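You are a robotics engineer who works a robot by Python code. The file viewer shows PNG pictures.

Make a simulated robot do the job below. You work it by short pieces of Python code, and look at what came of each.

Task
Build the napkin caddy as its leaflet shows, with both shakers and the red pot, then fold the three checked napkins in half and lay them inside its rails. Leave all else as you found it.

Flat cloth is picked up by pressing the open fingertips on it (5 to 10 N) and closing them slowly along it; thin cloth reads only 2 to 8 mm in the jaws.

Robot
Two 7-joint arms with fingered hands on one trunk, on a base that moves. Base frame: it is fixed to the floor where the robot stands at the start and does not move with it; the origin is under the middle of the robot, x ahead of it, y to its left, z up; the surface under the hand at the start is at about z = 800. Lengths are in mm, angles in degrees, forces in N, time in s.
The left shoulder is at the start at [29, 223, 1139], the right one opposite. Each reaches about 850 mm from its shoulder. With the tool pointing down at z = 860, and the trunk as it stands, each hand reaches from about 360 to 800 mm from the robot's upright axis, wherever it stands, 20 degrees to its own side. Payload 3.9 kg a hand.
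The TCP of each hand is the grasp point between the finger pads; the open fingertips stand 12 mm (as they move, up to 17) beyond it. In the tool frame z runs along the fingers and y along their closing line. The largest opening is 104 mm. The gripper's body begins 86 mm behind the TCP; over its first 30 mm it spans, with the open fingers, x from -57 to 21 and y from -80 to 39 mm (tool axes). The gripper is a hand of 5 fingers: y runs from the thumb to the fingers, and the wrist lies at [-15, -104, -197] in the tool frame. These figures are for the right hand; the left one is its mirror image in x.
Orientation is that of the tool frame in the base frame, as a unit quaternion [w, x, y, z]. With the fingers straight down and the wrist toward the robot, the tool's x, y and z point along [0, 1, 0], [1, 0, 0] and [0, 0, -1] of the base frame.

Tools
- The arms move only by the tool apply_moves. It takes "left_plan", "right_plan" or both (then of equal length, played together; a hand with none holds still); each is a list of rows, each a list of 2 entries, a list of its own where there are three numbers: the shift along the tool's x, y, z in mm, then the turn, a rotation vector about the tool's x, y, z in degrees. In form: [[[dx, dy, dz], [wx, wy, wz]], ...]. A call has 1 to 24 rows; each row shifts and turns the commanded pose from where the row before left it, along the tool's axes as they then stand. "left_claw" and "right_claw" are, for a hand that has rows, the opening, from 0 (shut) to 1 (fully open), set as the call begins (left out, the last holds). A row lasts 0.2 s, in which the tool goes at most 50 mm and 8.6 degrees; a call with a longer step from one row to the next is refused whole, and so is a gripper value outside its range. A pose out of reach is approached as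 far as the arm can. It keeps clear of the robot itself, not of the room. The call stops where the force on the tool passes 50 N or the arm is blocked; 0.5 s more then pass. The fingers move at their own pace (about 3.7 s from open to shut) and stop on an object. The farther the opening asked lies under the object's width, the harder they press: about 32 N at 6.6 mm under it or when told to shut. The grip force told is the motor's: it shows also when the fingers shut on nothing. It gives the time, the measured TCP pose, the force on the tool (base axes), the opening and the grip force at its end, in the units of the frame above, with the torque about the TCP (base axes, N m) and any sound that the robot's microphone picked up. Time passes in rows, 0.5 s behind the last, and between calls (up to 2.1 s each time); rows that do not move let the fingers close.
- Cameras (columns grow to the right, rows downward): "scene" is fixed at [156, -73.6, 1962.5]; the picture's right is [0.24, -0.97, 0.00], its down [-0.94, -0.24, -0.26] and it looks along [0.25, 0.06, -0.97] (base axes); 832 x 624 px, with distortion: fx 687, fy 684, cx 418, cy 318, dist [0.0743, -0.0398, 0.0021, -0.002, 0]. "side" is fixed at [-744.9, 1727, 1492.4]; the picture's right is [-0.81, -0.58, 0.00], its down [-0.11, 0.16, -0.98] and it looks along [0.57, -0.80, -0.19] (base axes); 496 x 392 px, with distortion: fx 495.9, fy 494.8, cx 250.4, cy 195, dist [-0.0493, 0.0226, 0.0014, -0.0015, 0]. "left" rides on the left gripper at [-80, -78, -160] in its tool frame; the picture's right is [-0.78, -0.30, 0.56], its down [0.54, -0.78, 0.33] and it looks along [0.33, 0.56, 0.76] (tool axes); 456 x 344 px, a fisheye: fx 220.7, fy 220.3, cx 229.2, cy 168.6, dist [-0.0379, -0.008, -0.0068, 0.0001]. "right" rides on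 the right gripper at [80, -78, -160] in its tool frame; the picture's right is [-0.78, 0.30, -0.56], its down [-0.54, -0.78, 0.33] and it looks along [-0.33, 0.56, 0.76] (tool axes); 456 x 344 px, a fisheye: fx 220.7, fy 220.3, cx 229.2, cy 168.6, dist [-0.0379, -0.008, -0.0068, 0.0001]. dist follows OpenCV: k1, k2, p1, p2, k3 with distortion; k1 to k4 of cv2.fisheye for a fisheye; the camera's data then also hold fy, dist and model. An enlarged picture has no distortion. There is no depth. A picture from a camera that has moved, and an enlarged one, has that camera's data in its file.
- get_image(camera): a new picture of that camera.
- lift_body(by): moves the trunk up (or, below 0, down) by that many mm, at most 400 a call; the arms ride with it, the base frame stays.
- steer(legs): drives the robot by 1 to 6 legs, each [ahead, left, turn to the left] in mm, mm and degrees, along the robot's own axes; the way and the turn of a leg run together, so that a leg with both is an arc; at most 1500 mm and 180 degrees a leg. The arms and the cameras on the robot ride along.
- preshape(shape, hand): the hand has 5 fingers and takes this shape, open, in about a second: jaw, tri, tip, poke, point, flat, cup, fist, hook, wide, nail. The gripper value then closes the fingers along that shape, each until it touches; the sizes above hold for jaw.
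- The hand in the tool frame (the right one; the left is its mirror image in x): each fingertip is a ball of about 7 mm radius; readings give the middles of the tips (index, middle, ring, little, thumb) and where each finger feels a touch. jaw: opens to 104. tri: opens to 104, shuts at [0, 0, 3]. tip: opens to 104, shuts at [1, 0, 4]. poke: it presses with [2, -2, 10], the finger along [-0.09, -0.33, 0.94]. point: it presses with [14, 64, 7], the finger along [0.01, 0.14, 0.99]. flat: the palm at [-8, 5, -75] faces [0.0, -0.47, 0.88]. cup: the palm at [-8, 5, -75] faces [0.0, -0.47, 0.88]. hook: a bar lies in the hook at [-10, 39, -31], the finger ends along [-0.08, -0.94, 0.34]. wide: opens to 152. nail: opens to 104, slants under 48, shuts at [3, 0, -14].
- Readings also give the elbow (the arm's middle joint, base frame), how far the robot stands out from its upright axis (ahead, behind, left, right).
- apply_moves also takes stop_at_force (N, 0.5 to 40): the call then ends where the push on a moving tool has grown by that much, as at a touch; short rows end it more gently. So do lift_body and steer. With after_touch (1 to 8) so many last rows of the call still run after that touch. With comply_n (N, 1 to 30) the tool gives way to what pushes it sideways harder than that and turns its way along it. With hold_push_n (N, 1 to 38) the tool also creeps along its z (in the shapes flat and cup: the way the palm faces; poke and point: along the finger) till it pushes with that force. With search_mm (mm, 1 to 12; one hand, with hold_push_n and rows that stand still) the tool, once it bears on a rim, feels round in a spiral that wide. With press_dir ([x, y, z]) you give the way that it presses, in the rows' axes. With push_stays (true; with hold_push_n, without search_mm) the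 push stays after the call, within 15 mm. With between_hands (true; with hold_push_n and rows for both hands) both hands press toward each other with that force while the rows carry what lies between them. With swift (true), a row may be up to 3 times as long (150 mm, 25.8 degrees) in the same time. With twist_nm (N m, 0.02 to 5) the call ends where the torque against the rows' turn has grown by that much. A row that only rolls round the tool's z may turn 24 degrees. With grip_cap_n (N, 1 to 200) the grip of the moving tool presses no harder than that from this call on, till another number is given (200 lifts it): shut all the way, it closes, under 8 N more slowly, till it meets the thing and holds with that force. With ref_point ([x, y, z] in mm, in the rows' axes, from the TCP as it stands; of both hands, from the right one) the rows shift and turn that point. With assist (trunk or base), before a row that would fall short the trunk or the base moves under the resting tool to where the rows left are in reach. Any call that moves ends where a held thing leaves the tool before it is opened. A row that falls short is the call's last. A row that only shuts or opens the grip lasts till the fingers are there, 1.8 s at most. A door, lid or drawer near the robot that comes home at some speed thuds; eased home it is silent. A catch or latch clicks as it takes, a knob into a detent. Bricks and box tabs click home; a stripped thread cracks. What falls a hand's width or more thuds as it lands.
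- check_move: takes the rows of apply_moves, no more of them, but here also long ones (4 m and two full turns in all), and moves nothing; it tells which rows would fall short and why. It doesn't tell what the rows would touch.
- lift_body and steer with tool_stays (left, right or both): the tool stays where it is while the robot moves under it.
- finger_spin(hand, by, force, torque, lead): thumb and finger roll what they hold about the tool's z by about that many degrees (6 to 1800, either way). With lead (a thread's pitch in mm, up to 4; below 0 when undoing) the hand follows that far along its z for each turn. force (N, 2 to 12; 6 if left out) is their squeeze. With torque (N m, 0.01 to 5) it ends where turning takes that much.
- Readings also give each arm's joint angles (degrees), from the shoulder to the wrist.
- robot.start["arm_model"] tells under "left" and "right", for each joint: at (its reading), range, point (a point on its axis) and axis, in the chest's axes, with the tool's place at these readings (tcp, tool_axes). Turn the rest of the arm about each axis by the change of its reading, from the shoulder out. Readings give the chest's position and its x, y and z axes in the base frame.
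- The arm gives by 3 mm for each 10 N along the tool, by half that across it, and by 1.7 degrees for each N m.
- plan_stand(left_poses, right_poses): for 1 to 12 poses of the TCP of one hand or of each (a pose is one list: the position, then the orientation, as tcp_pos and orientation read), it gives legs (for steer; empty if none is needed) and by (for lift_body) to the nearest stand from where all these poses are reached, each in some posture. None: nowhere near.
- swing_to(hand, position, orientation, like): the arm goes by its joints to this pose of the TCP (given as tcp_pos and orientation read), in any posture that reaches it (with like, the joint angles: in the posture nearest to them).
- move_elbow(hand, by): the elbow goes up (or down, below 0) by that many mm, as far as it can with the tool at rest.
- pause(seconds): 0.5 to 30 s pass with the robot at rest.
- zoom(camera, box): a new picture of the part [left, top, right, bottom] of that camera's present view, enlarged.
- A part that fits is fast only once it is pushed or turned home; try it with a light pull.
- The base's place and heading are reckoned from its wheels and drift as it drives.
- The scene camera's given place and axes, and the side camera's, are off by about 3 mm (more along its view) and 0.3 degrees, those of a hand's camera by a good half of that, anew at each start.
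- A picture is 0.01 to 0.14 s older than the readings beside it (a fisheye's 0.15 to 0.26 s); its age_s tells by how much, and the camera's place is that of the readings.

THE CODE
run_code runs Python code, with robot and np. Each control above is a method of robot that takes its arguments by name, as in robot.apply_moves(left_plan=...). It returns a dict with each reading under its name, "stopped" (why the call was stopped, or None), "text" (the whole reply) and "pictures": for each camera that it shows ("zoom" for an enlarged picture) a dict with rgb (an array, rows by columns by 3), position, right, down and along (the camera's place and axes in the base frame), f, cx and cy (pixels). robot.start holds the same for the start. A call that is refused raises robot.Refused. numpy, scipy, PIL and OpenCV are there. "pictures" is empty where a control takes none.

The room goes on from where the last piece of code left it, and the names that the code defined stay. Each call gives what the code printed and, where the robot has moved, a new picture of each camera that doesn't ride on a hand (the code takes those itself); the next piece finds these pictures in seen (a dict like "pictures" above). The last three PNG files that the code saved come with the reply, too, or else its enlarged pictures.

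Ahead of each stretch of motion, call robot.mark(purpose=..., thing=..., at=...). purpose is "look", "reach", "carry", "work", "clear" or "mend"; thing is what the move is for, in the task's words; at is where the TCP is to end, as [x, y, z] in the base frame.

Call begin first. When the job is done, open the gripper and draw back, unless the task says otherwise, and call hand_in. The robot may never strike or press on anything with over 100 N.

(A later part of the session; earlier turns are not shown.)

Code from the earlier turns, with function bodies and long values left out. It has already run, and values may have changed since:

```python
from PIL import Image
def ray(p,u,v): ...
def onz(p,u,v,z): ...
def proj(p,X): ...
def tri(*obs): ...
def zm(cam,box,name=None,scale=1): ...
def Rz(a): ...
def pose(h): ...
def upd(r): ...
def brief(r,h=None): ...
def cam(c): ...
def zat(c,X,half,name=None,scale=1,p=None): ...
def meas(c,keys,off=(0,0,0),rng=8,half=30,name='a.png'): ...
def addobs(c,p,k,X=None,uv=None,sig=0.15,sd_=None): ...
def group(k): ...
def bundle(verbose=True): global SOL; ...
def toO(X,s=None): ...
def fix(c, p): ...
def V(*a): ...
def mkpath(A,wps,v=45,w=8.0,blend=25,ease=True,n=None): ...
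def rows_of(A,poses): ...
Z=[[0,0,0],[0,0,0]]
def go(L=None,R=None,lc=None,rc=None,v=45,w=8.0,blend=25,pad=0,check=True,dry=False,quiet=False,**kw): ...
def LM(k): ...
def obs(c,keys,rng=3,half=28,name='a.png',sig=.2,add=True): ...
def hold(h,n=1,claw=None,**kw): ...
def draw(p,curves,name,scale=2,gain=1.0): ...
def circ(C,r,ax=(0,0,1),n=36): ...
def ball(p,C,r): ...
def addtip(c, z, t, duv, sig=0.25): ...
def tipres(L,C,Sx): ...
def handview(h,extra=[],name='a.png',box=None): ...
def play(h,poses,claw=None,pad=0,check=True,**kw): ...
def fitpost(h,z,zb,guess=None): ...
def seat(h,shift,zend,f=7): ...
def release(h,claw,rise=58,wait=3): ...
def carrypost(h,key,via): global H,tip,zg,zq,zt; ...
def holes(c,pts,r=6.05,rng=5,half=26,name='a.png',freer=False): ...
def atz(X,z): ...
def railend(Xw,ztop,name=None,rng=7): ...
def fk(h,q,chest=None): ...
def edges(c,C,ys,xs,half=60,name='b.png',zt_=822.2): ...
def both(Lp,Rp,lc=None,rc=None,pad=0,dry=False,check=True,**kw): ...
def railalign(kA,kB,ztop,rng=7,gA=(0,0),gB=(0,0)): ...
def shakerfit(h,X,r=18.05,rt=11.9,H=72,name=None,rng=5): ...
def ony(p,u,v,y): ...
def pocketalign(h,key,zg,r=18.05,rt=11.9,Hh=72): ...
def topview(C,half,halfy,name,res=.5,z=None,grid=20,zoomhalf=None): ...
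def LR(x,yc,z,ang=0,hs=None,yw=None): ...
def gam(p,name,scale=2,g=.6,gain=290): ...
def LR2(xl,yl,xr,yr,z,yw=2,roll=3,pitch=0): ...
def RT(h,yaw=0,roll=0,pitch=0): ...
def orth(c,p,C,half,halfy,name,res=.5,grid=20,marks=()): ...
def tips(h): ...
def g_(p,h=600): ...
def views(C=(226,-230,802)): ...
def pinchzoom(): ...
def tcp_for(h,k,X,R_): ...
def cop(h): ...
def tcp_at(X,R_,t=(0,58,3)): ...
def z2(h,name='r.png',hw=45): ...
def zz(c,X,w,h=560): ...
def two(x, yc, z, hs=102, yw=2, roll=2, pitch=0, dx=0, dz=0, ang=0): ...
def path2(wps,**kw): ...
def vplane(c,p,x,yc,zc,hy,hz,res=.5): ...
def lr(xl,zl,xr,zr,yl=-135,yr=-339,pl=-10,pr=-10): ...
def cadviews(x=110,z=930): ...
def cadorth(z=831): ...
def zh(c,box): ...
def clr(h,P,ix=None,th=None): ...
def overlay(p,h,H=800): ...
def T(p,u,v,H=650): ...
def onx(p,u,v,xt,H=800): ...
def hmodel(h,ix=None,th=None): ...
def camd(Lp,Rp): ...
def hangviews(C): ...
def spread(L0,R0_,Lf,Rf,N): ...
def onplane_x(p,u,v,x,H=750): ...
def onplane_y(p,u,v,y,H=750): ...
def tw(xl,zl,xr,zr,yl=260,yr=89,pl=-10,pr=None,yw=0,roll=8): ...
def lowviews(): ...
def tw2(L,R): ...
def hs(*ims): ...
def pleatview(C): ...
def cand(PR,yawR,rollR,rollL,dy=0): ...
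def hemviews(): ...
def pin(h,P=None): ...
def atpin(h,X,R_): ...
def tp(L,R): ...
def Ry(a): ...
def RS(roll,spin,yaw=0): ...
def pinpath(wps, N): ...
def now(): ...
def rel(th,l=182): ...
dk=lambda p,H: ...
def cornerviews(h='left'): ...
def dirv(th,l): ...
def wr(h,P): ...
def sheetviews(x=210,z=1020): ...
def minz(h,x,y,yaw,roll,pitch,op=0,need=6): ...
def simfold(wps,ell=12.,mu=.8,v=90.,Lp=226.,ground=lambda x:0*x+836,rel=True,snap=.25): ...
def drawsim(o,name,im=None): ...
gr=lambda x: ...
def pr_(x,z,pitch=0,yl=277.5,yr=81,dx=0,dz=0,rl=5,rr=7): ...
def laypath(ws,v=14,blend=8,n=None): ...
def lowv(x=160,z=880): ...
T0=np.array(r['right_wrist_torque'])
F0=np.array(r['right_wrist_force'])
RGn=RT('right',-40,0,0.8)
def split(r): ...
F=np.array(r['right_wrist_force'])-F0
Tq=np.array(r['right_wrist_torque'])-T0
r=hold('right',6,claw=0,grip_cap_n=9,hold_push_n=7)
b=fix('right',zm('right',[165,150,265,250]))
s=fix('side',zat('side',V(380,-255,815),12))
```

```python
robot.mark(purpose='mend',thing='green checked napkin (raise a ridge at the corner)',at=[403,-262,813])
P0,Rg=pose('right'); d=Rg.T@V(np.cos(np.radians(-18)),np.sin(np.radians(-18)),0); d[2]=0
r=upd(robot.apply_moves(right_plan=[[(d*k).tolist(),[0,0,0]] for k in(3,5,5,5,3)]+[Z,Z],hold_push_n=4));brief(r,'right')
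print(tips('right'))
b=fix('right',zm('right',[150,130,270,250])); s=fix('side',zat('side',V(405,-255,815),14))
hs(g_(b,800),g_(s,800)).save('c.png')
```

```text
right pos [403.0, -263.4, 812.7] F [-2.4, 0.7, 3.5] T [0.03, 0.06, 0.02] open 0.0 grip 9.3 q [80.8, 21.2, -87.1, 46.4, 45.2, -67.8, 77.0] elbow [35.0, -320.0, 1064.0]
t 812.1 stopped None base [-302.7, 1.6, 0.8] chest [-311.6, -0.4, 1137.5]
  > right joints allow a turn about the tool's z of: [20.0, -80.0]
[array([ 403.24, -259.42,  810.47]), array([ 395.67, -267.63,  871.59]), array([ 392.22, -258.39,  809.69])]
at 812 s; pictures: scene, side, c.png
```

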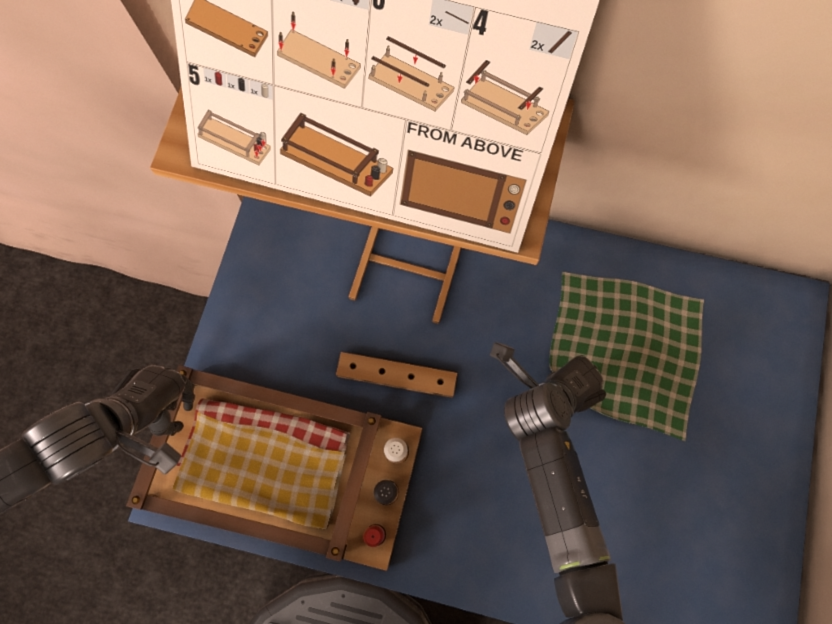

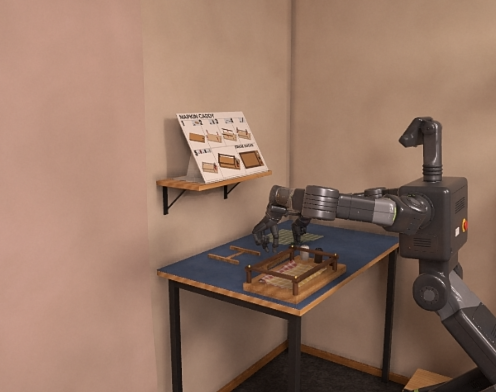

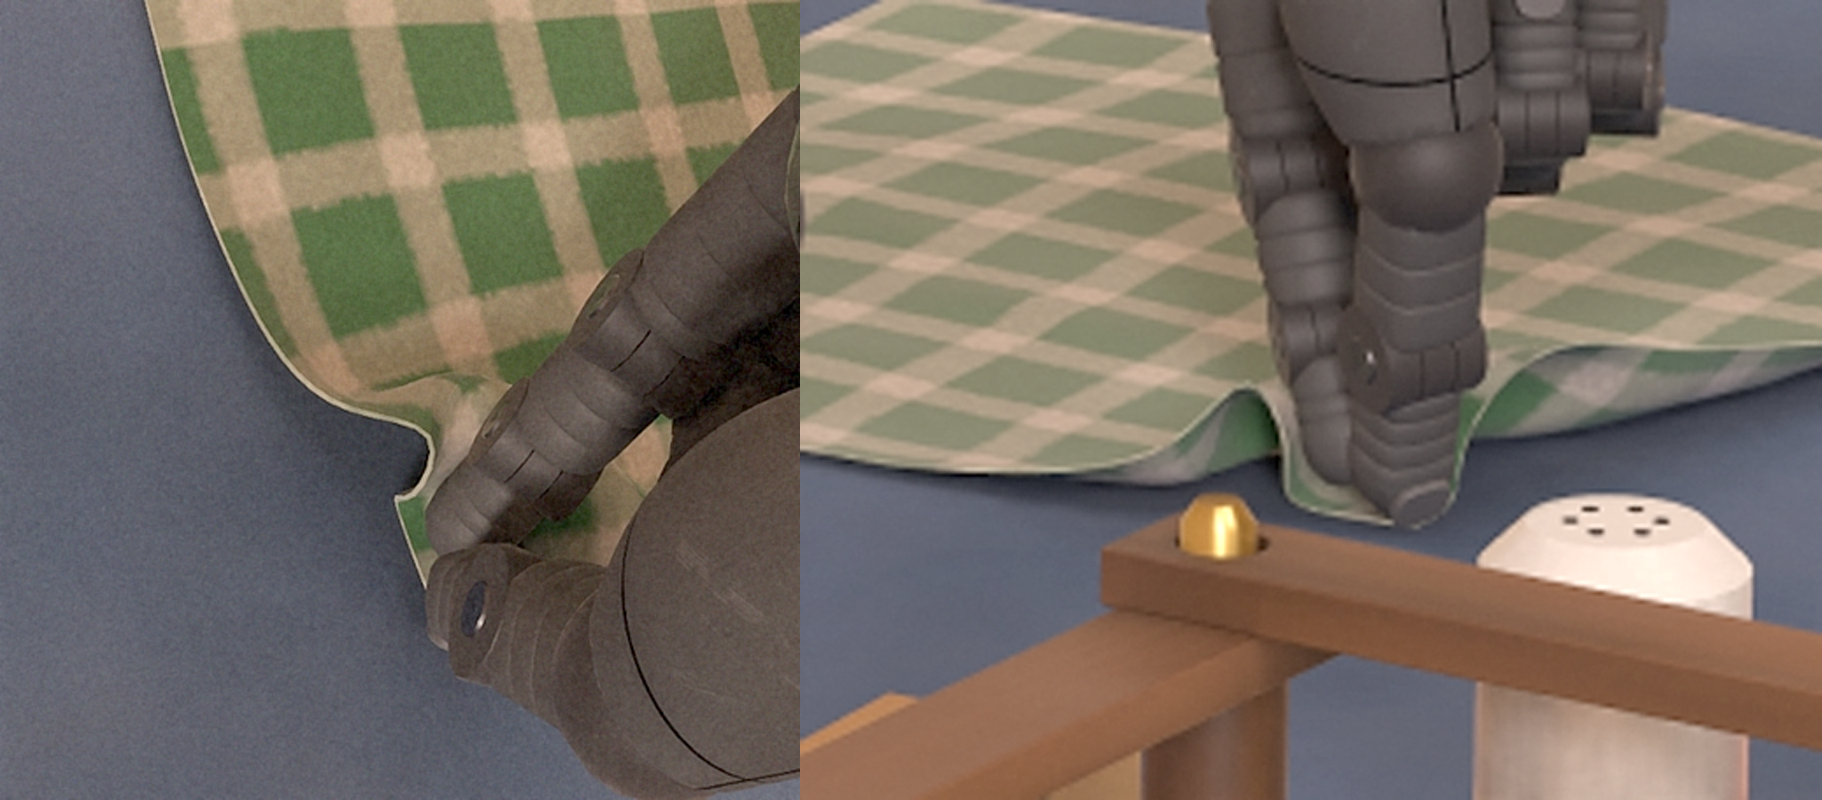

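```python
P0,Rg=pose('right')
robot.mark(purpose='reach',thing='green checked napkin (ridge at the corner)',at=[412,-268,818])
r=go(R=[(P0+V(-3,2,14),Rg),(P0+V(0,0,30),Rg),(P0+V(6,-4,36),Rg)],v=10,blend=6,pad=1)
r=hold('right',3,claw=.26)
print(tips('right'))
b=fix('right',zm('right',[135,140,265,270])); s=fix('side',zat('side',V(405,-255,822),14)); c=fix('scene',zat('scene',V(405,-262,810),45))
hs(g_(b,800),g_(s,800)).save('c.png');Image.fromarray(g_(c,600)).save('r.png')
```

```text
right pos [408.9, -267.9, 846.6] F [0.0, 0.2, -0.5] T [-0.01, -0.02, 0.0] open 0.0 grip 2.9 q [83.5, 22.0, -85.5, 47.2, 46.0, -70.6, 74.6] elbow [37.0, -325.0, 1080.0]
t 814.0 stopped None base [-302.7, 1.6, 0.8] chest [-310.6, -0.7, 1137.5]
  > right joints allow a turn about the tool's z of: [20.0, -80.0]
right pos [408.9, -267.8, 846.5] F [0.1, 0.2, -0.6] T [0.0, -0.01, 0.0] open 29.0 grip 0.1 q [83.5, 22.0, -85.5, 47.3, 46.0, -70.6, 74.6] elbow [37.0, -325.0, 1080.0]
t 815.4 stopped None base [-302.7, 1.6, 0.8] chest [-310.6, -0.7, 1137.5]
  > right joints allow a turn about the tool's z of: [20.0, -80.0]
[[0.2, 20.8, 4.6], [-7.9, -3.5, -47.5], [-25.1, -7.5, -54.7], [-36.8, -6.9, -61.3], [-0.1, -22.6, 3.6]]
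[array([ 424.95, -281.11,  842.16]), array([ 400.72, -271.14,  893.96]), array([ 391.61, -253.32,  842.62])]
at 815 s; pictures: scene, side, c.png, r.png
```

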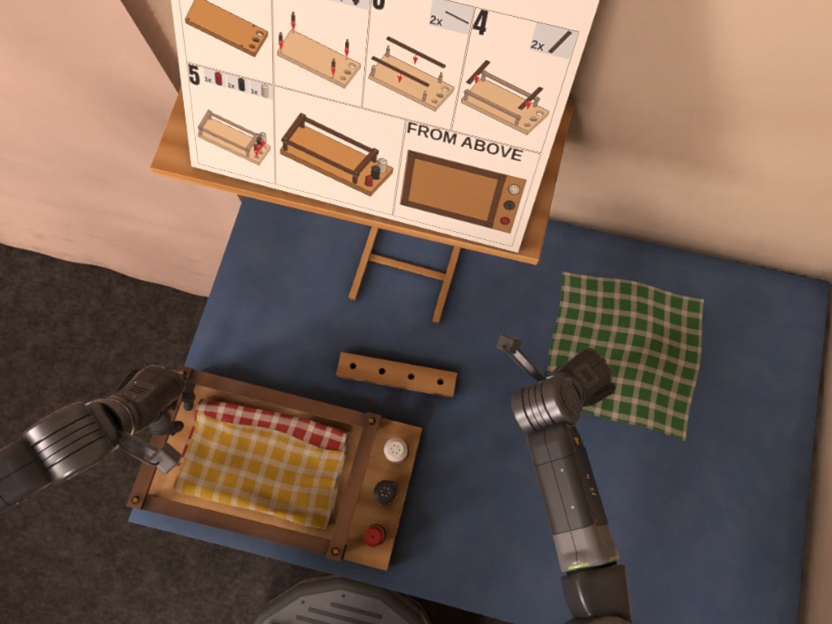

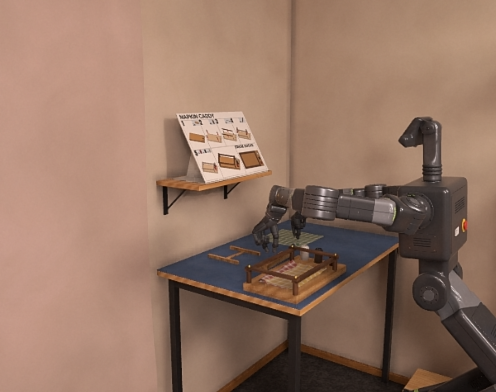

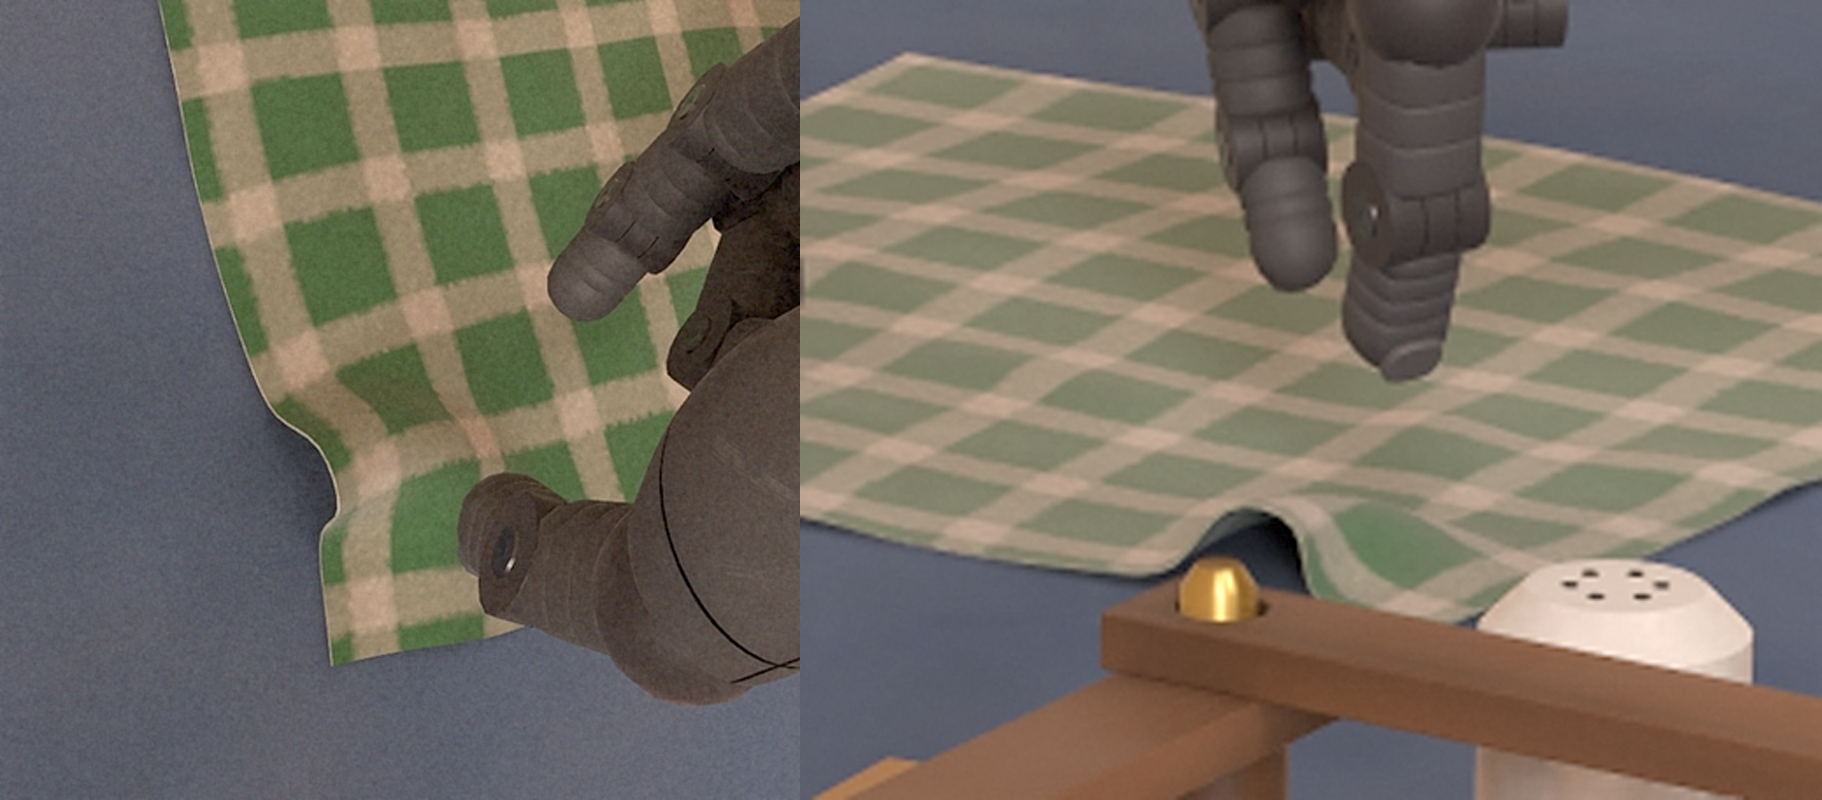

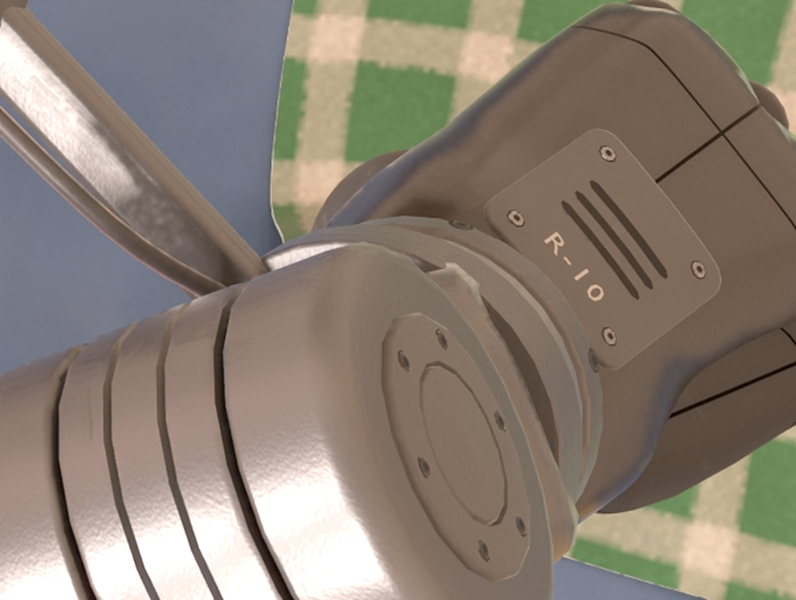

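```python
print('crest hem',tri(T(b,336,485,800),T(s,465,512,800)))
print('near foot',tri(T(b,322,540,800),T(s,505,590,800)),'far foot',tri(T(b,272,412,800),T(s,372,572,800)))
print('cross',tri(T(b,372,470,800),T(s,500,505,800)),'2nd',onz(*T(b,475,435,800),804),'corner',onz(*T(b,331,665,800),801))
im=orth('right',cam('right'),(400,-258,808),50,60,'c.png',res=.14)
for yw,ro in[(-15,0),(-20,0),(-20,-8),(-25,0)]:
    print(yw,ro,robot.check_move(right_plan=rows_of(pose('right'),[(V(405,-250,814),RT('right',yw,ro,0))]))['text'][:120])
```

```text
crest hem (array([ 404.3, -239.2,  815.6]), [0.5, 0.5])
near foot (array([ 396.4, -238.8,  805. ]), [0.9, 0.9]) far foot (array([ 419.1, -236. ,  804.3]), [0.2, 0.2])
cross (array([ 404.2, -247.5,  814.4]), [0.6, 0.6]) 2nd [ 406.01 -274.94  804.  ] corner [ 375.13 -237.7   801.  ]
-15 0 every row is in reach
right fingertips at the last pose, as now bent (base frame): [[425.0, -256.0, 810.0], [399.0, -257
-20 0 every row is in reach
right fingertips at the last pose, as now bent (base frame): [[425.0, -257.0, 810.0], [399.0, -257
-20 -8 every row is in reach
right fingertips at the last pose, as now bent (base frame): [[425.0, -258.0, 810.0], [401.0, -250
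-25 0 every row is in reach
right fingertips at the last pose, as now bent (base frame): [[424.0, -259.0, 810.0], [398.0, -256
at 815 s; pictures: scene, side, c.png
```

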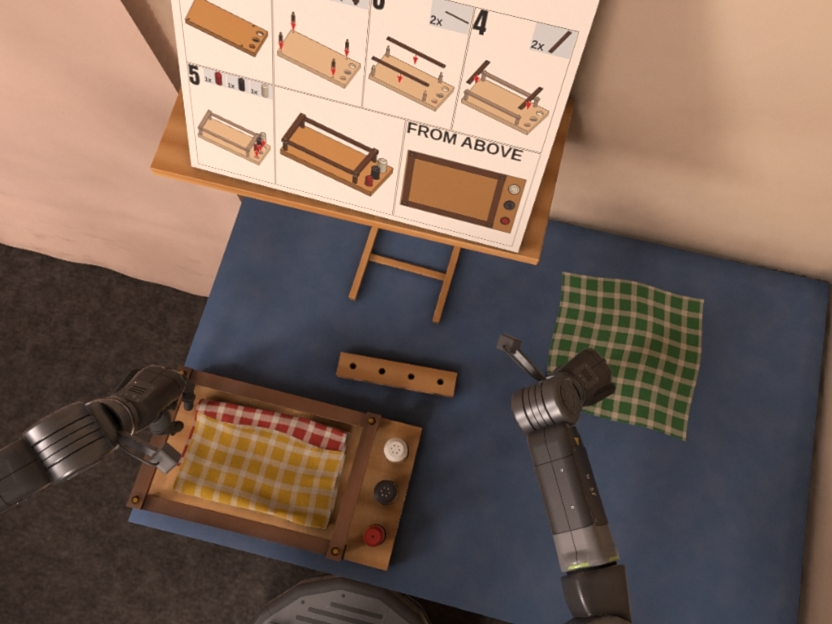

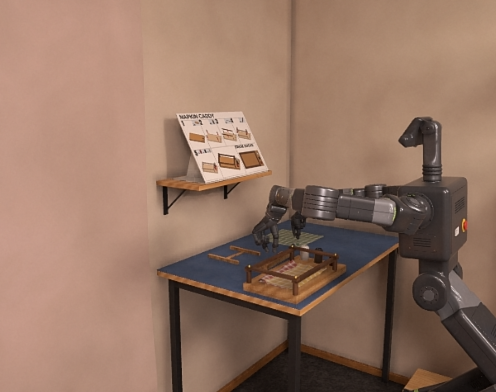

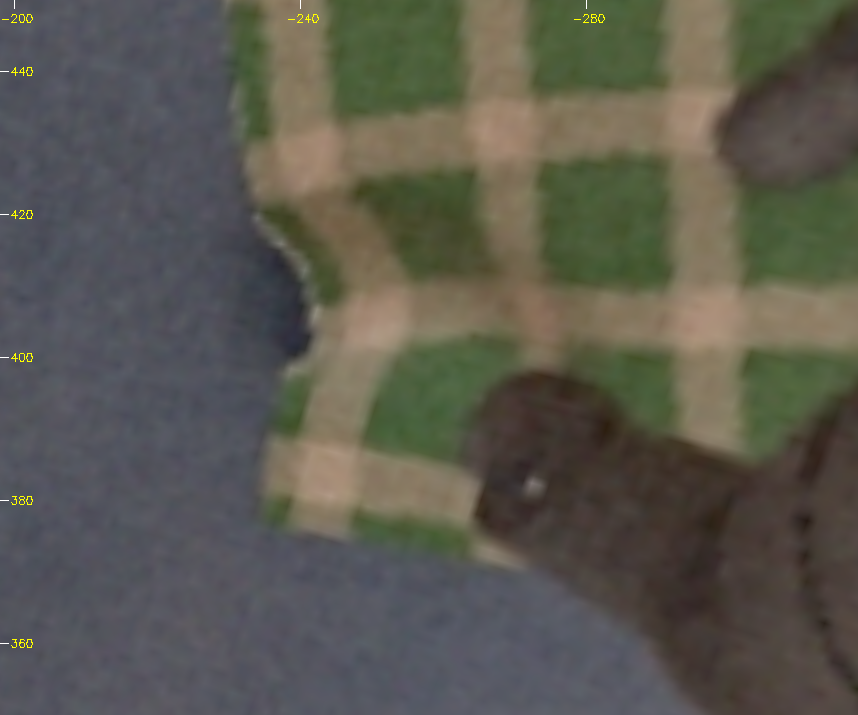

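```python
RGn=RT('right',-10,0,-0.5)
r=go(R=[(V(406.5,-249,836),RT('right',-16,0,-.5)),(V(406.3,-247.3,824),RGn),(V(406.3,-247.3,813.9),RGn)],rc=.21,v=10,blend=5,pad=1)
print(tips('right'))
r=hold('right',6,claw=0,grip_cap_n=8)
print(tips('right'))
b=fix('right',zm('right',[165,150,265,250])); s=fix('side',zat('side',V(405,-250,818),12))
hs(g_(b,800),g_(s,800)).save('c.png')
```

```text
right pos [406.5, -247.6, 813.9] F [0.2, 0.3, -0.1] T [0.0, 0.03, -0.01] open 22.9 grip 0.1 q [79.6, 28.0, -84.9, 52.9, 54.3, -52.1, 46.9] elbow [21.0, -357.0, 1063.0]
t 817.1 stopped None base [-302.7, 1.6, 0.8] chest [-310.7, -0.9, 1137.9]
  > right joints allow a turn about the tool's z of: [50.0, -50.0]
[array([ 423.39, -250.46,  810.34]), array([ 400.86, -256.12,  860.54]), array([ 387.61, -243.76,  810.44])]
right pos [406.6, -247.4, 814.0] F [0.0, 0.2, 0.3] T [0.0, 0.03, 0.01] open 0.0 grip 8.1 q [79.6, 27.9, -84.9, 52.9, 54.3, -52.1, 46.9] elbow [21.0, -357.0, 1063.0]
t 820.4 stopped None base [-302.7, 1.6, 0.8] chest [-310.9, -0.9, 1137.9]
  > right joints allow a turn about the tool's z of: [50.0, -50.0]
[[3.5, 5.4, 5.2], [-9.3, -1.9, -58.8], [-25.2, -4.9, -65.8], [-37.7, -6.1, -69.8], [0.1, -6.3, 4.4]]
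[array([ 412.57, -244.88,  808.86]), array([ 402.61, -256.35,  872.75]), array([ 400.45, -246.2 ,  809.55])]
at 820 s; pictures: scene, side, c.png
```

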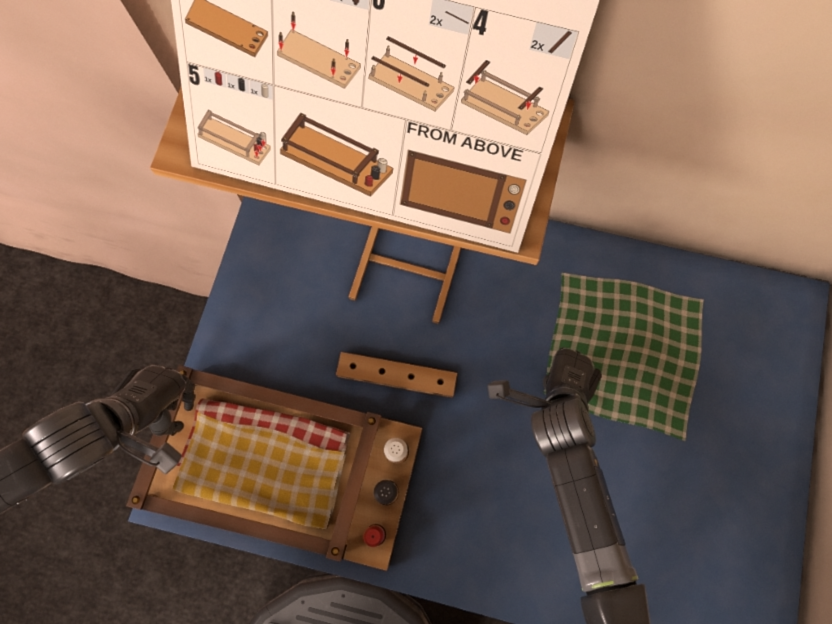

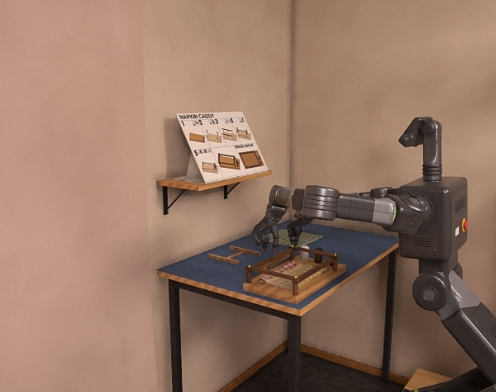

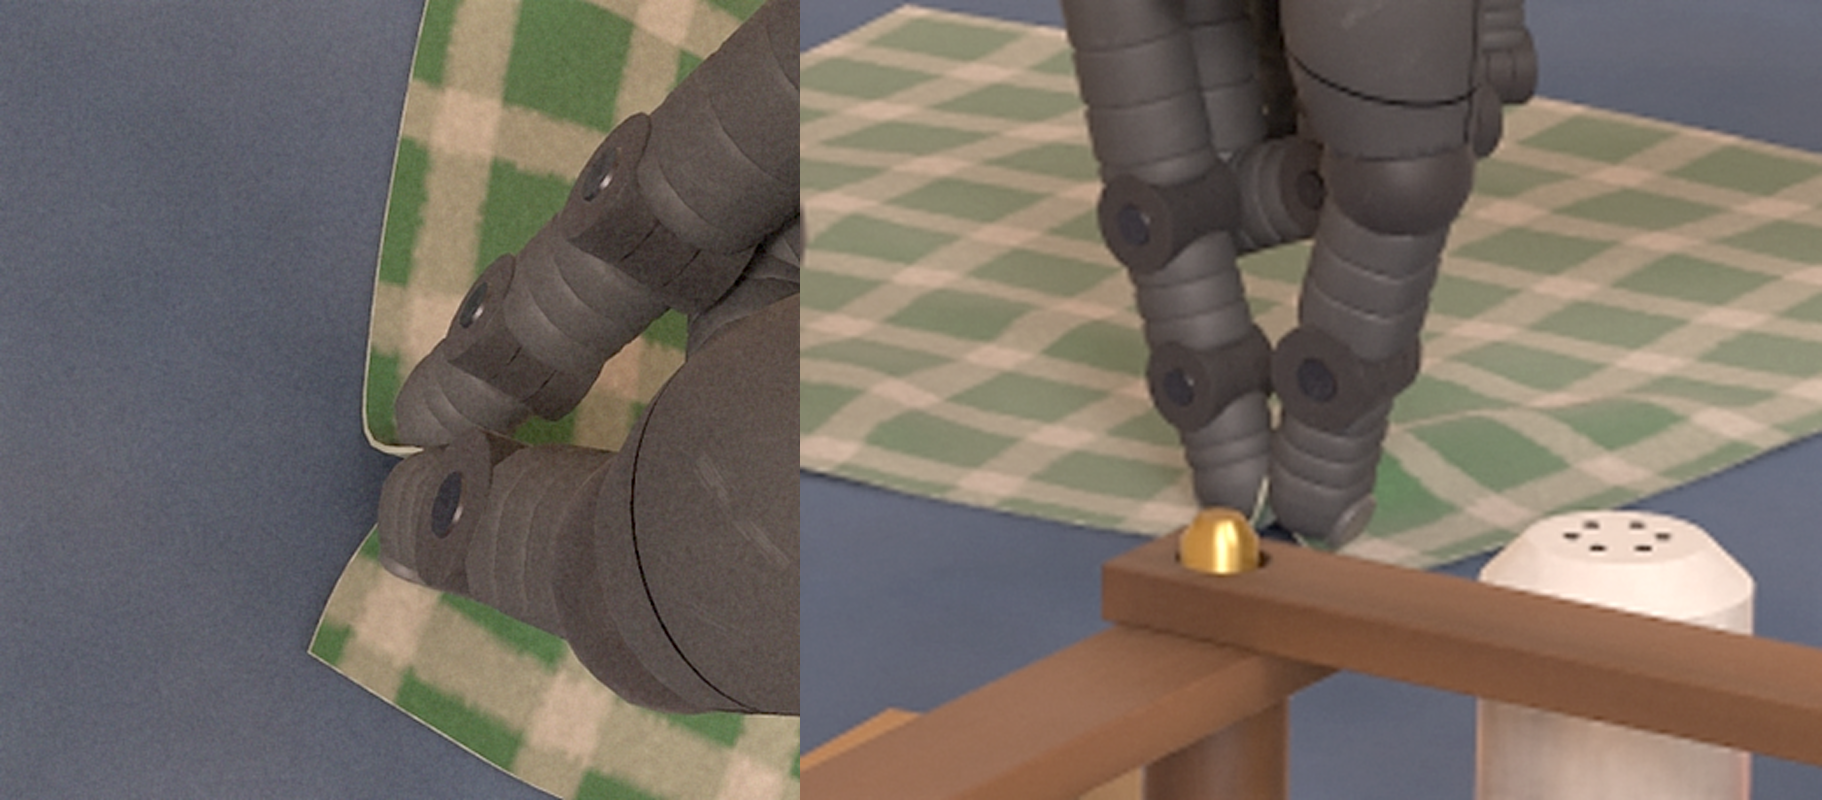

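```python
robot.mark(purpose='carry',thing='green checked napkin',at=[225,-90,1238])
Rw=[(V(400,-262,900),RT('right',-10,0,0)),(V(380,-275,1030),RT('right',-10,4,0)),(V(330,-245,1150),RT('right',-10,8,0)),(V(225,-90,1238),RT('right',-10,12,0))]
Lw=[(V(192,250,1000),RT('left',0,25,5)),(V(190,90,1050),RT('left',5,85,0))]
print(min(clr('left',P)[0][0][1][0] for P in mkpath(pose('left'),Lw,30,8,25)))
r=go(L=Lw,R=Rw,lc=.25,v=30,blend=40,pad=2)
if r is not None: pl,pr,zs,z3=hangviews(V(225,-90,1080))
```

```text
70.6
left pos [189.7, 90.3, 1051.5] F [0.2, -0.4, 0.5] T [0.08, 0.05, 0.03] open 27.3 grip 0.1 q [107.0, 60.6, -122.0, 118.6, 112.8, 19.0, 61.6] elbow [-106.0, 501.0, 1165.0]
right pos [225.0, -90.5, 1238.1] F [-0.1, 0.4, 0.1] T [0.0, 0.01, -0.02] open 0.0 grip 8.0 q [118.3, 27.7, -69.9, 85.2, 77.9, -99.7, 69.8] elbow [-0.0, -357.0, 1265.0]
t 825.6 stopped None base [-302.7, 1.6, 0.8] chest [-311.6, -0.8, 1138.5]
  > left joints allow a turn about the tool's z of: [320.0, -160.0]
  > right joints allow a turn about the tool's z of: [80.0, -130.0]
at 829 s; pictures: scene, side, l.png, r.png
```

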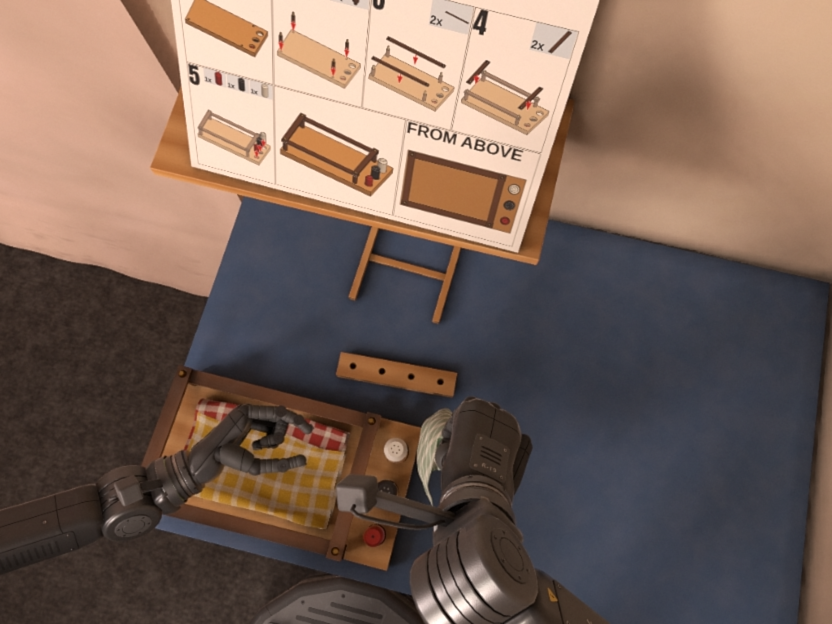

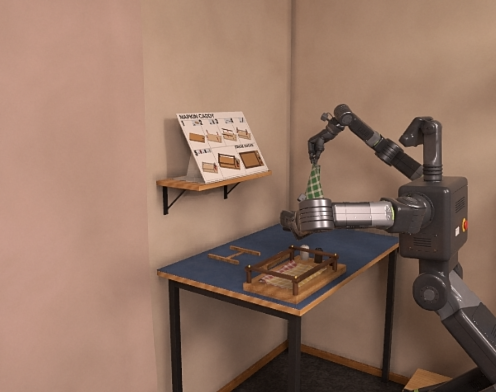

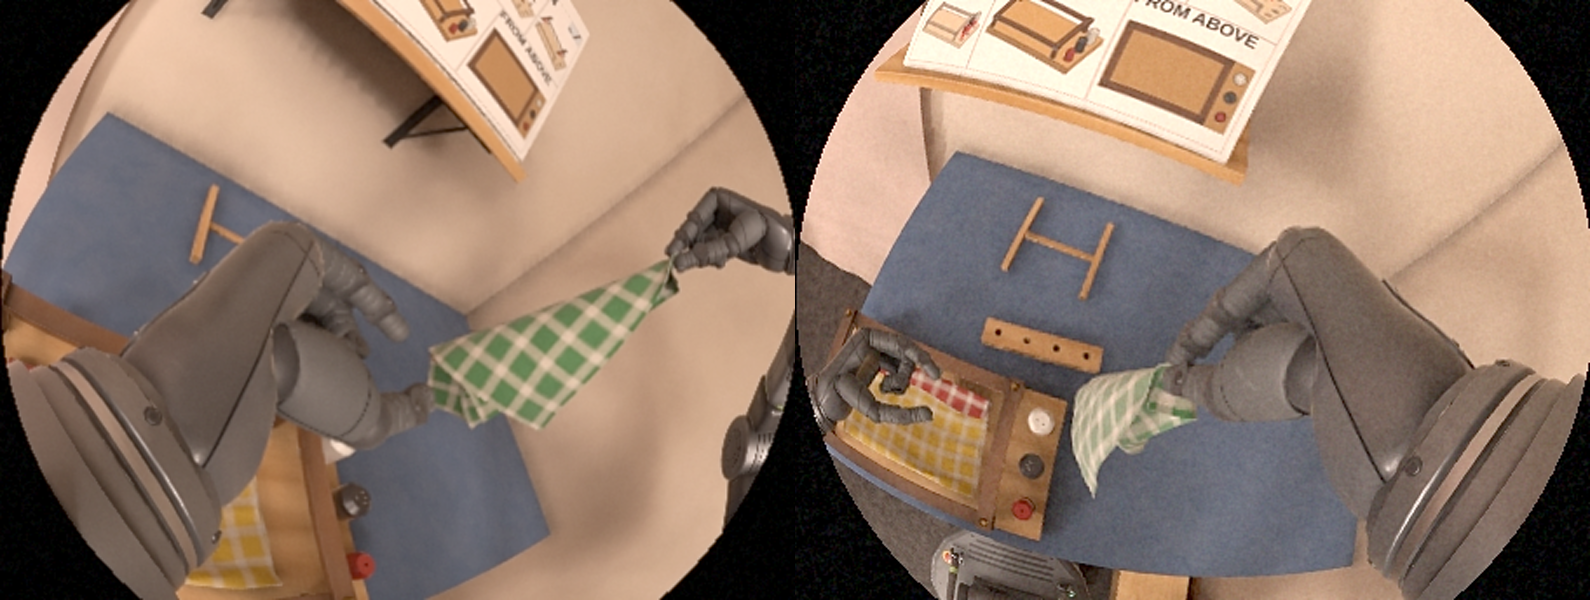

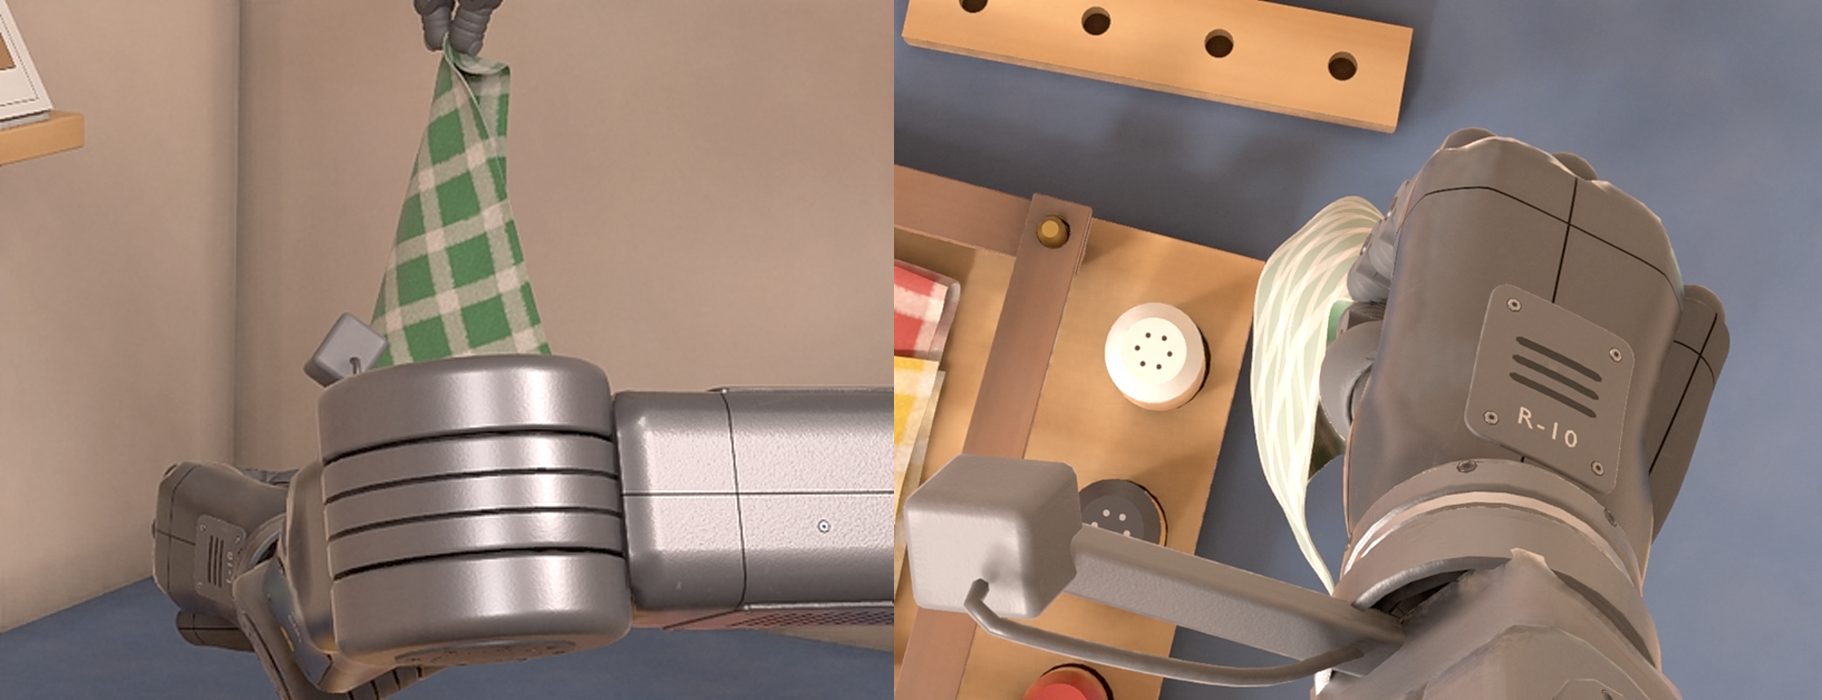

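```python
a=fix('left',zm('left',[235,135,395,275])); b=fix('right',zm('right',[140,195,240,295])); c=fix('scene',zat('scene',V(200,-70,1060),60))
hs(g_(a,900),g_(b,900)).save('l.png'); Image.fromarray(dk(c,750)).save('r.png')
```

```text
at 830 s; pictures: l.png, r.png
```

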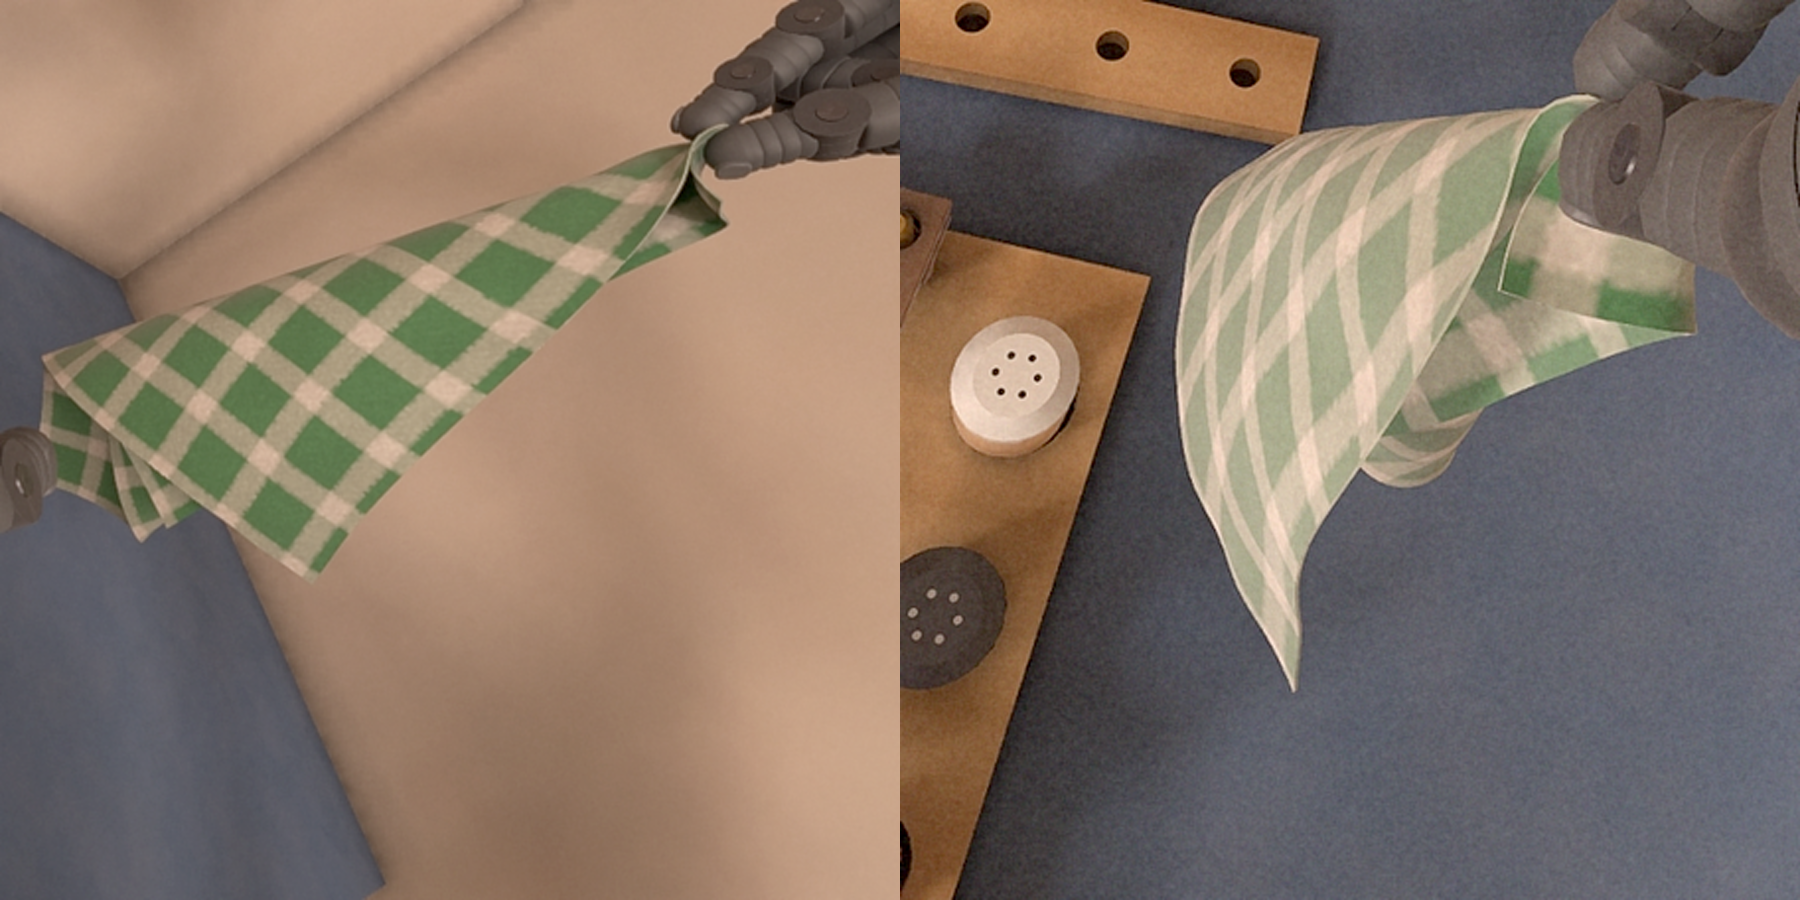

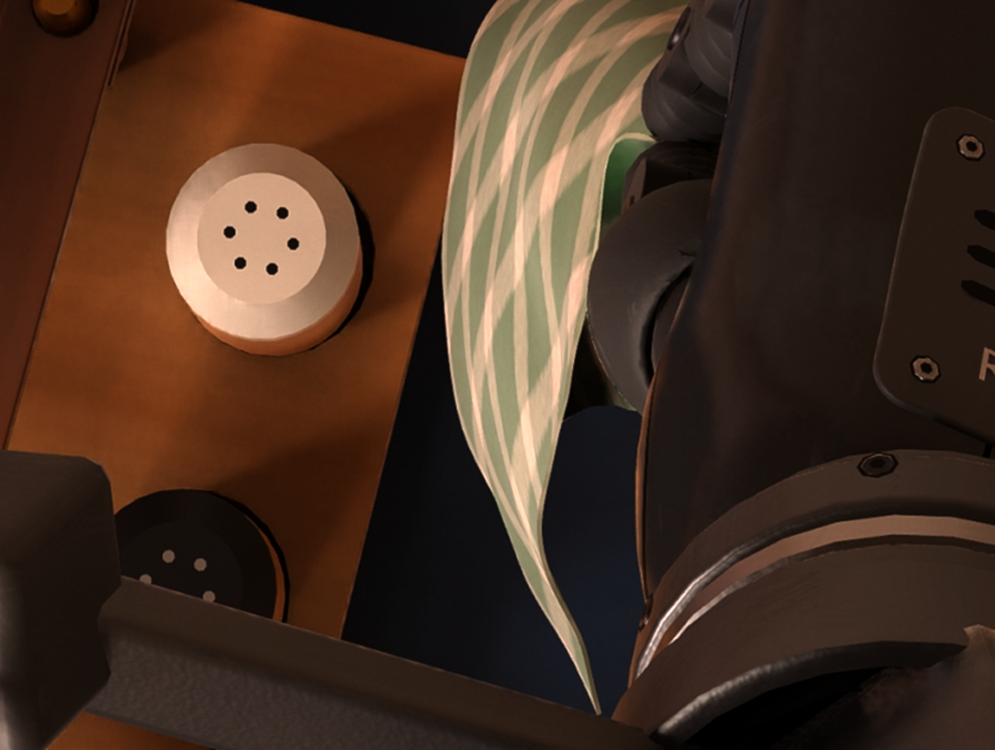

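```python
C0,e=tri(T(a,314,582,900),T(b,393,691,900),T(c,599,715,750));print('corner',C0,e)
X1,e=tri(T(a,338,505,900),T(c,543,560,750));print('edge crossing',X1,e)
X2,e=tri(T(a,255,545,900),T(c,530,580,750));print('hem',X2,e)
PR_=pin('right');print(PR_)
o,d=ray(*T(a,292,525,900))
for y in(-85,-80,-75,-70,-65):
    X=o+d*(y-o[1])/d[1];print(X.round(1),np.round(proj(c,X)[0]*750/c['rgb'].shape[0]),np.round(proj(b,X)[0]*900/456))
```

```text
corner [ 155.4  -99.9 1042.3] [0.3, 1.6, 1.9]
edge crossing [ 175.   -86.2 1067.5] [2.5, 2.5]
hem [ 173.4  -85.1 1032.5] [1.3, 1.3]
[ 225.14  -88.18 1233.42]
[ 172.8  -85.  1049.1] [530. 591.] [355. 578.]
[ 171.6  -80.  1050.6] [497. 591.] [330. 580.]
[ 170.4  -75.  1052.1] [464. 590.] [306. 582.]
[ 169.2  -70.  1053.6] [431. 590.] [281. 584.]
[ 168.   -65.  1055.1] [397. 589.] [255. 586.]
at 830 s; pictures: none, as the robot has not moved
```

```python
PRp=V(232,-60,1240); PRn=atpin('right',PRp,RT('right',-82,12,0))
Xc=PRp+Rz(-72)@(V(173.3,-86.8,1048.5)-PR_); print(Xc)
RLc=RT('left',38,83,0); Lpre=(Xc-RLc@V(0,0,4+60),RLc); print(np.round(Lpre[0]))
robot.mark(purpose='reach',thing='green checked napkin (first corner)',at=np.round(Xc).tolist())
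r=go(L=[Lpre],R=[PRn],v=20,w=6,pad=6)
if r is not None: pl,pr,zs,z3=hangviews(V(222,-30,1090))
```

```text
[ 217.3   -10.27 1055.08]
[ 178.   40. 1063.]
CHECK 13 left hand would fall short: row 11, 12 (row 11: joint 3, 5 at its end (1 is at the shoulder); short by 4.0 mm and 3.0 degrees; another posture of the arm reaches the last pose; with assist the robot looks for a place from which the rows are in reach)
left fingertips at the last pose, as now bent (base frame): [[197.0, 49.0, 1062.0], [146.0, 75.0, 1060.0], [137.0, 81.0, 1044.0], [131.0, 86.0, 1034.0], [164.0, 25.0, 1062.0]]
right fingertips at the last pose, as now bent (base frame): [[234.0, -65.0, 1240.0], [208.0, -62.0, 1300.0], [191.0, -63.0, 1304.0], [178.0, -62.0, 1305.0], [229.0, -55.0, 1241.0]]
at 830 s; pictures: scene, side
```

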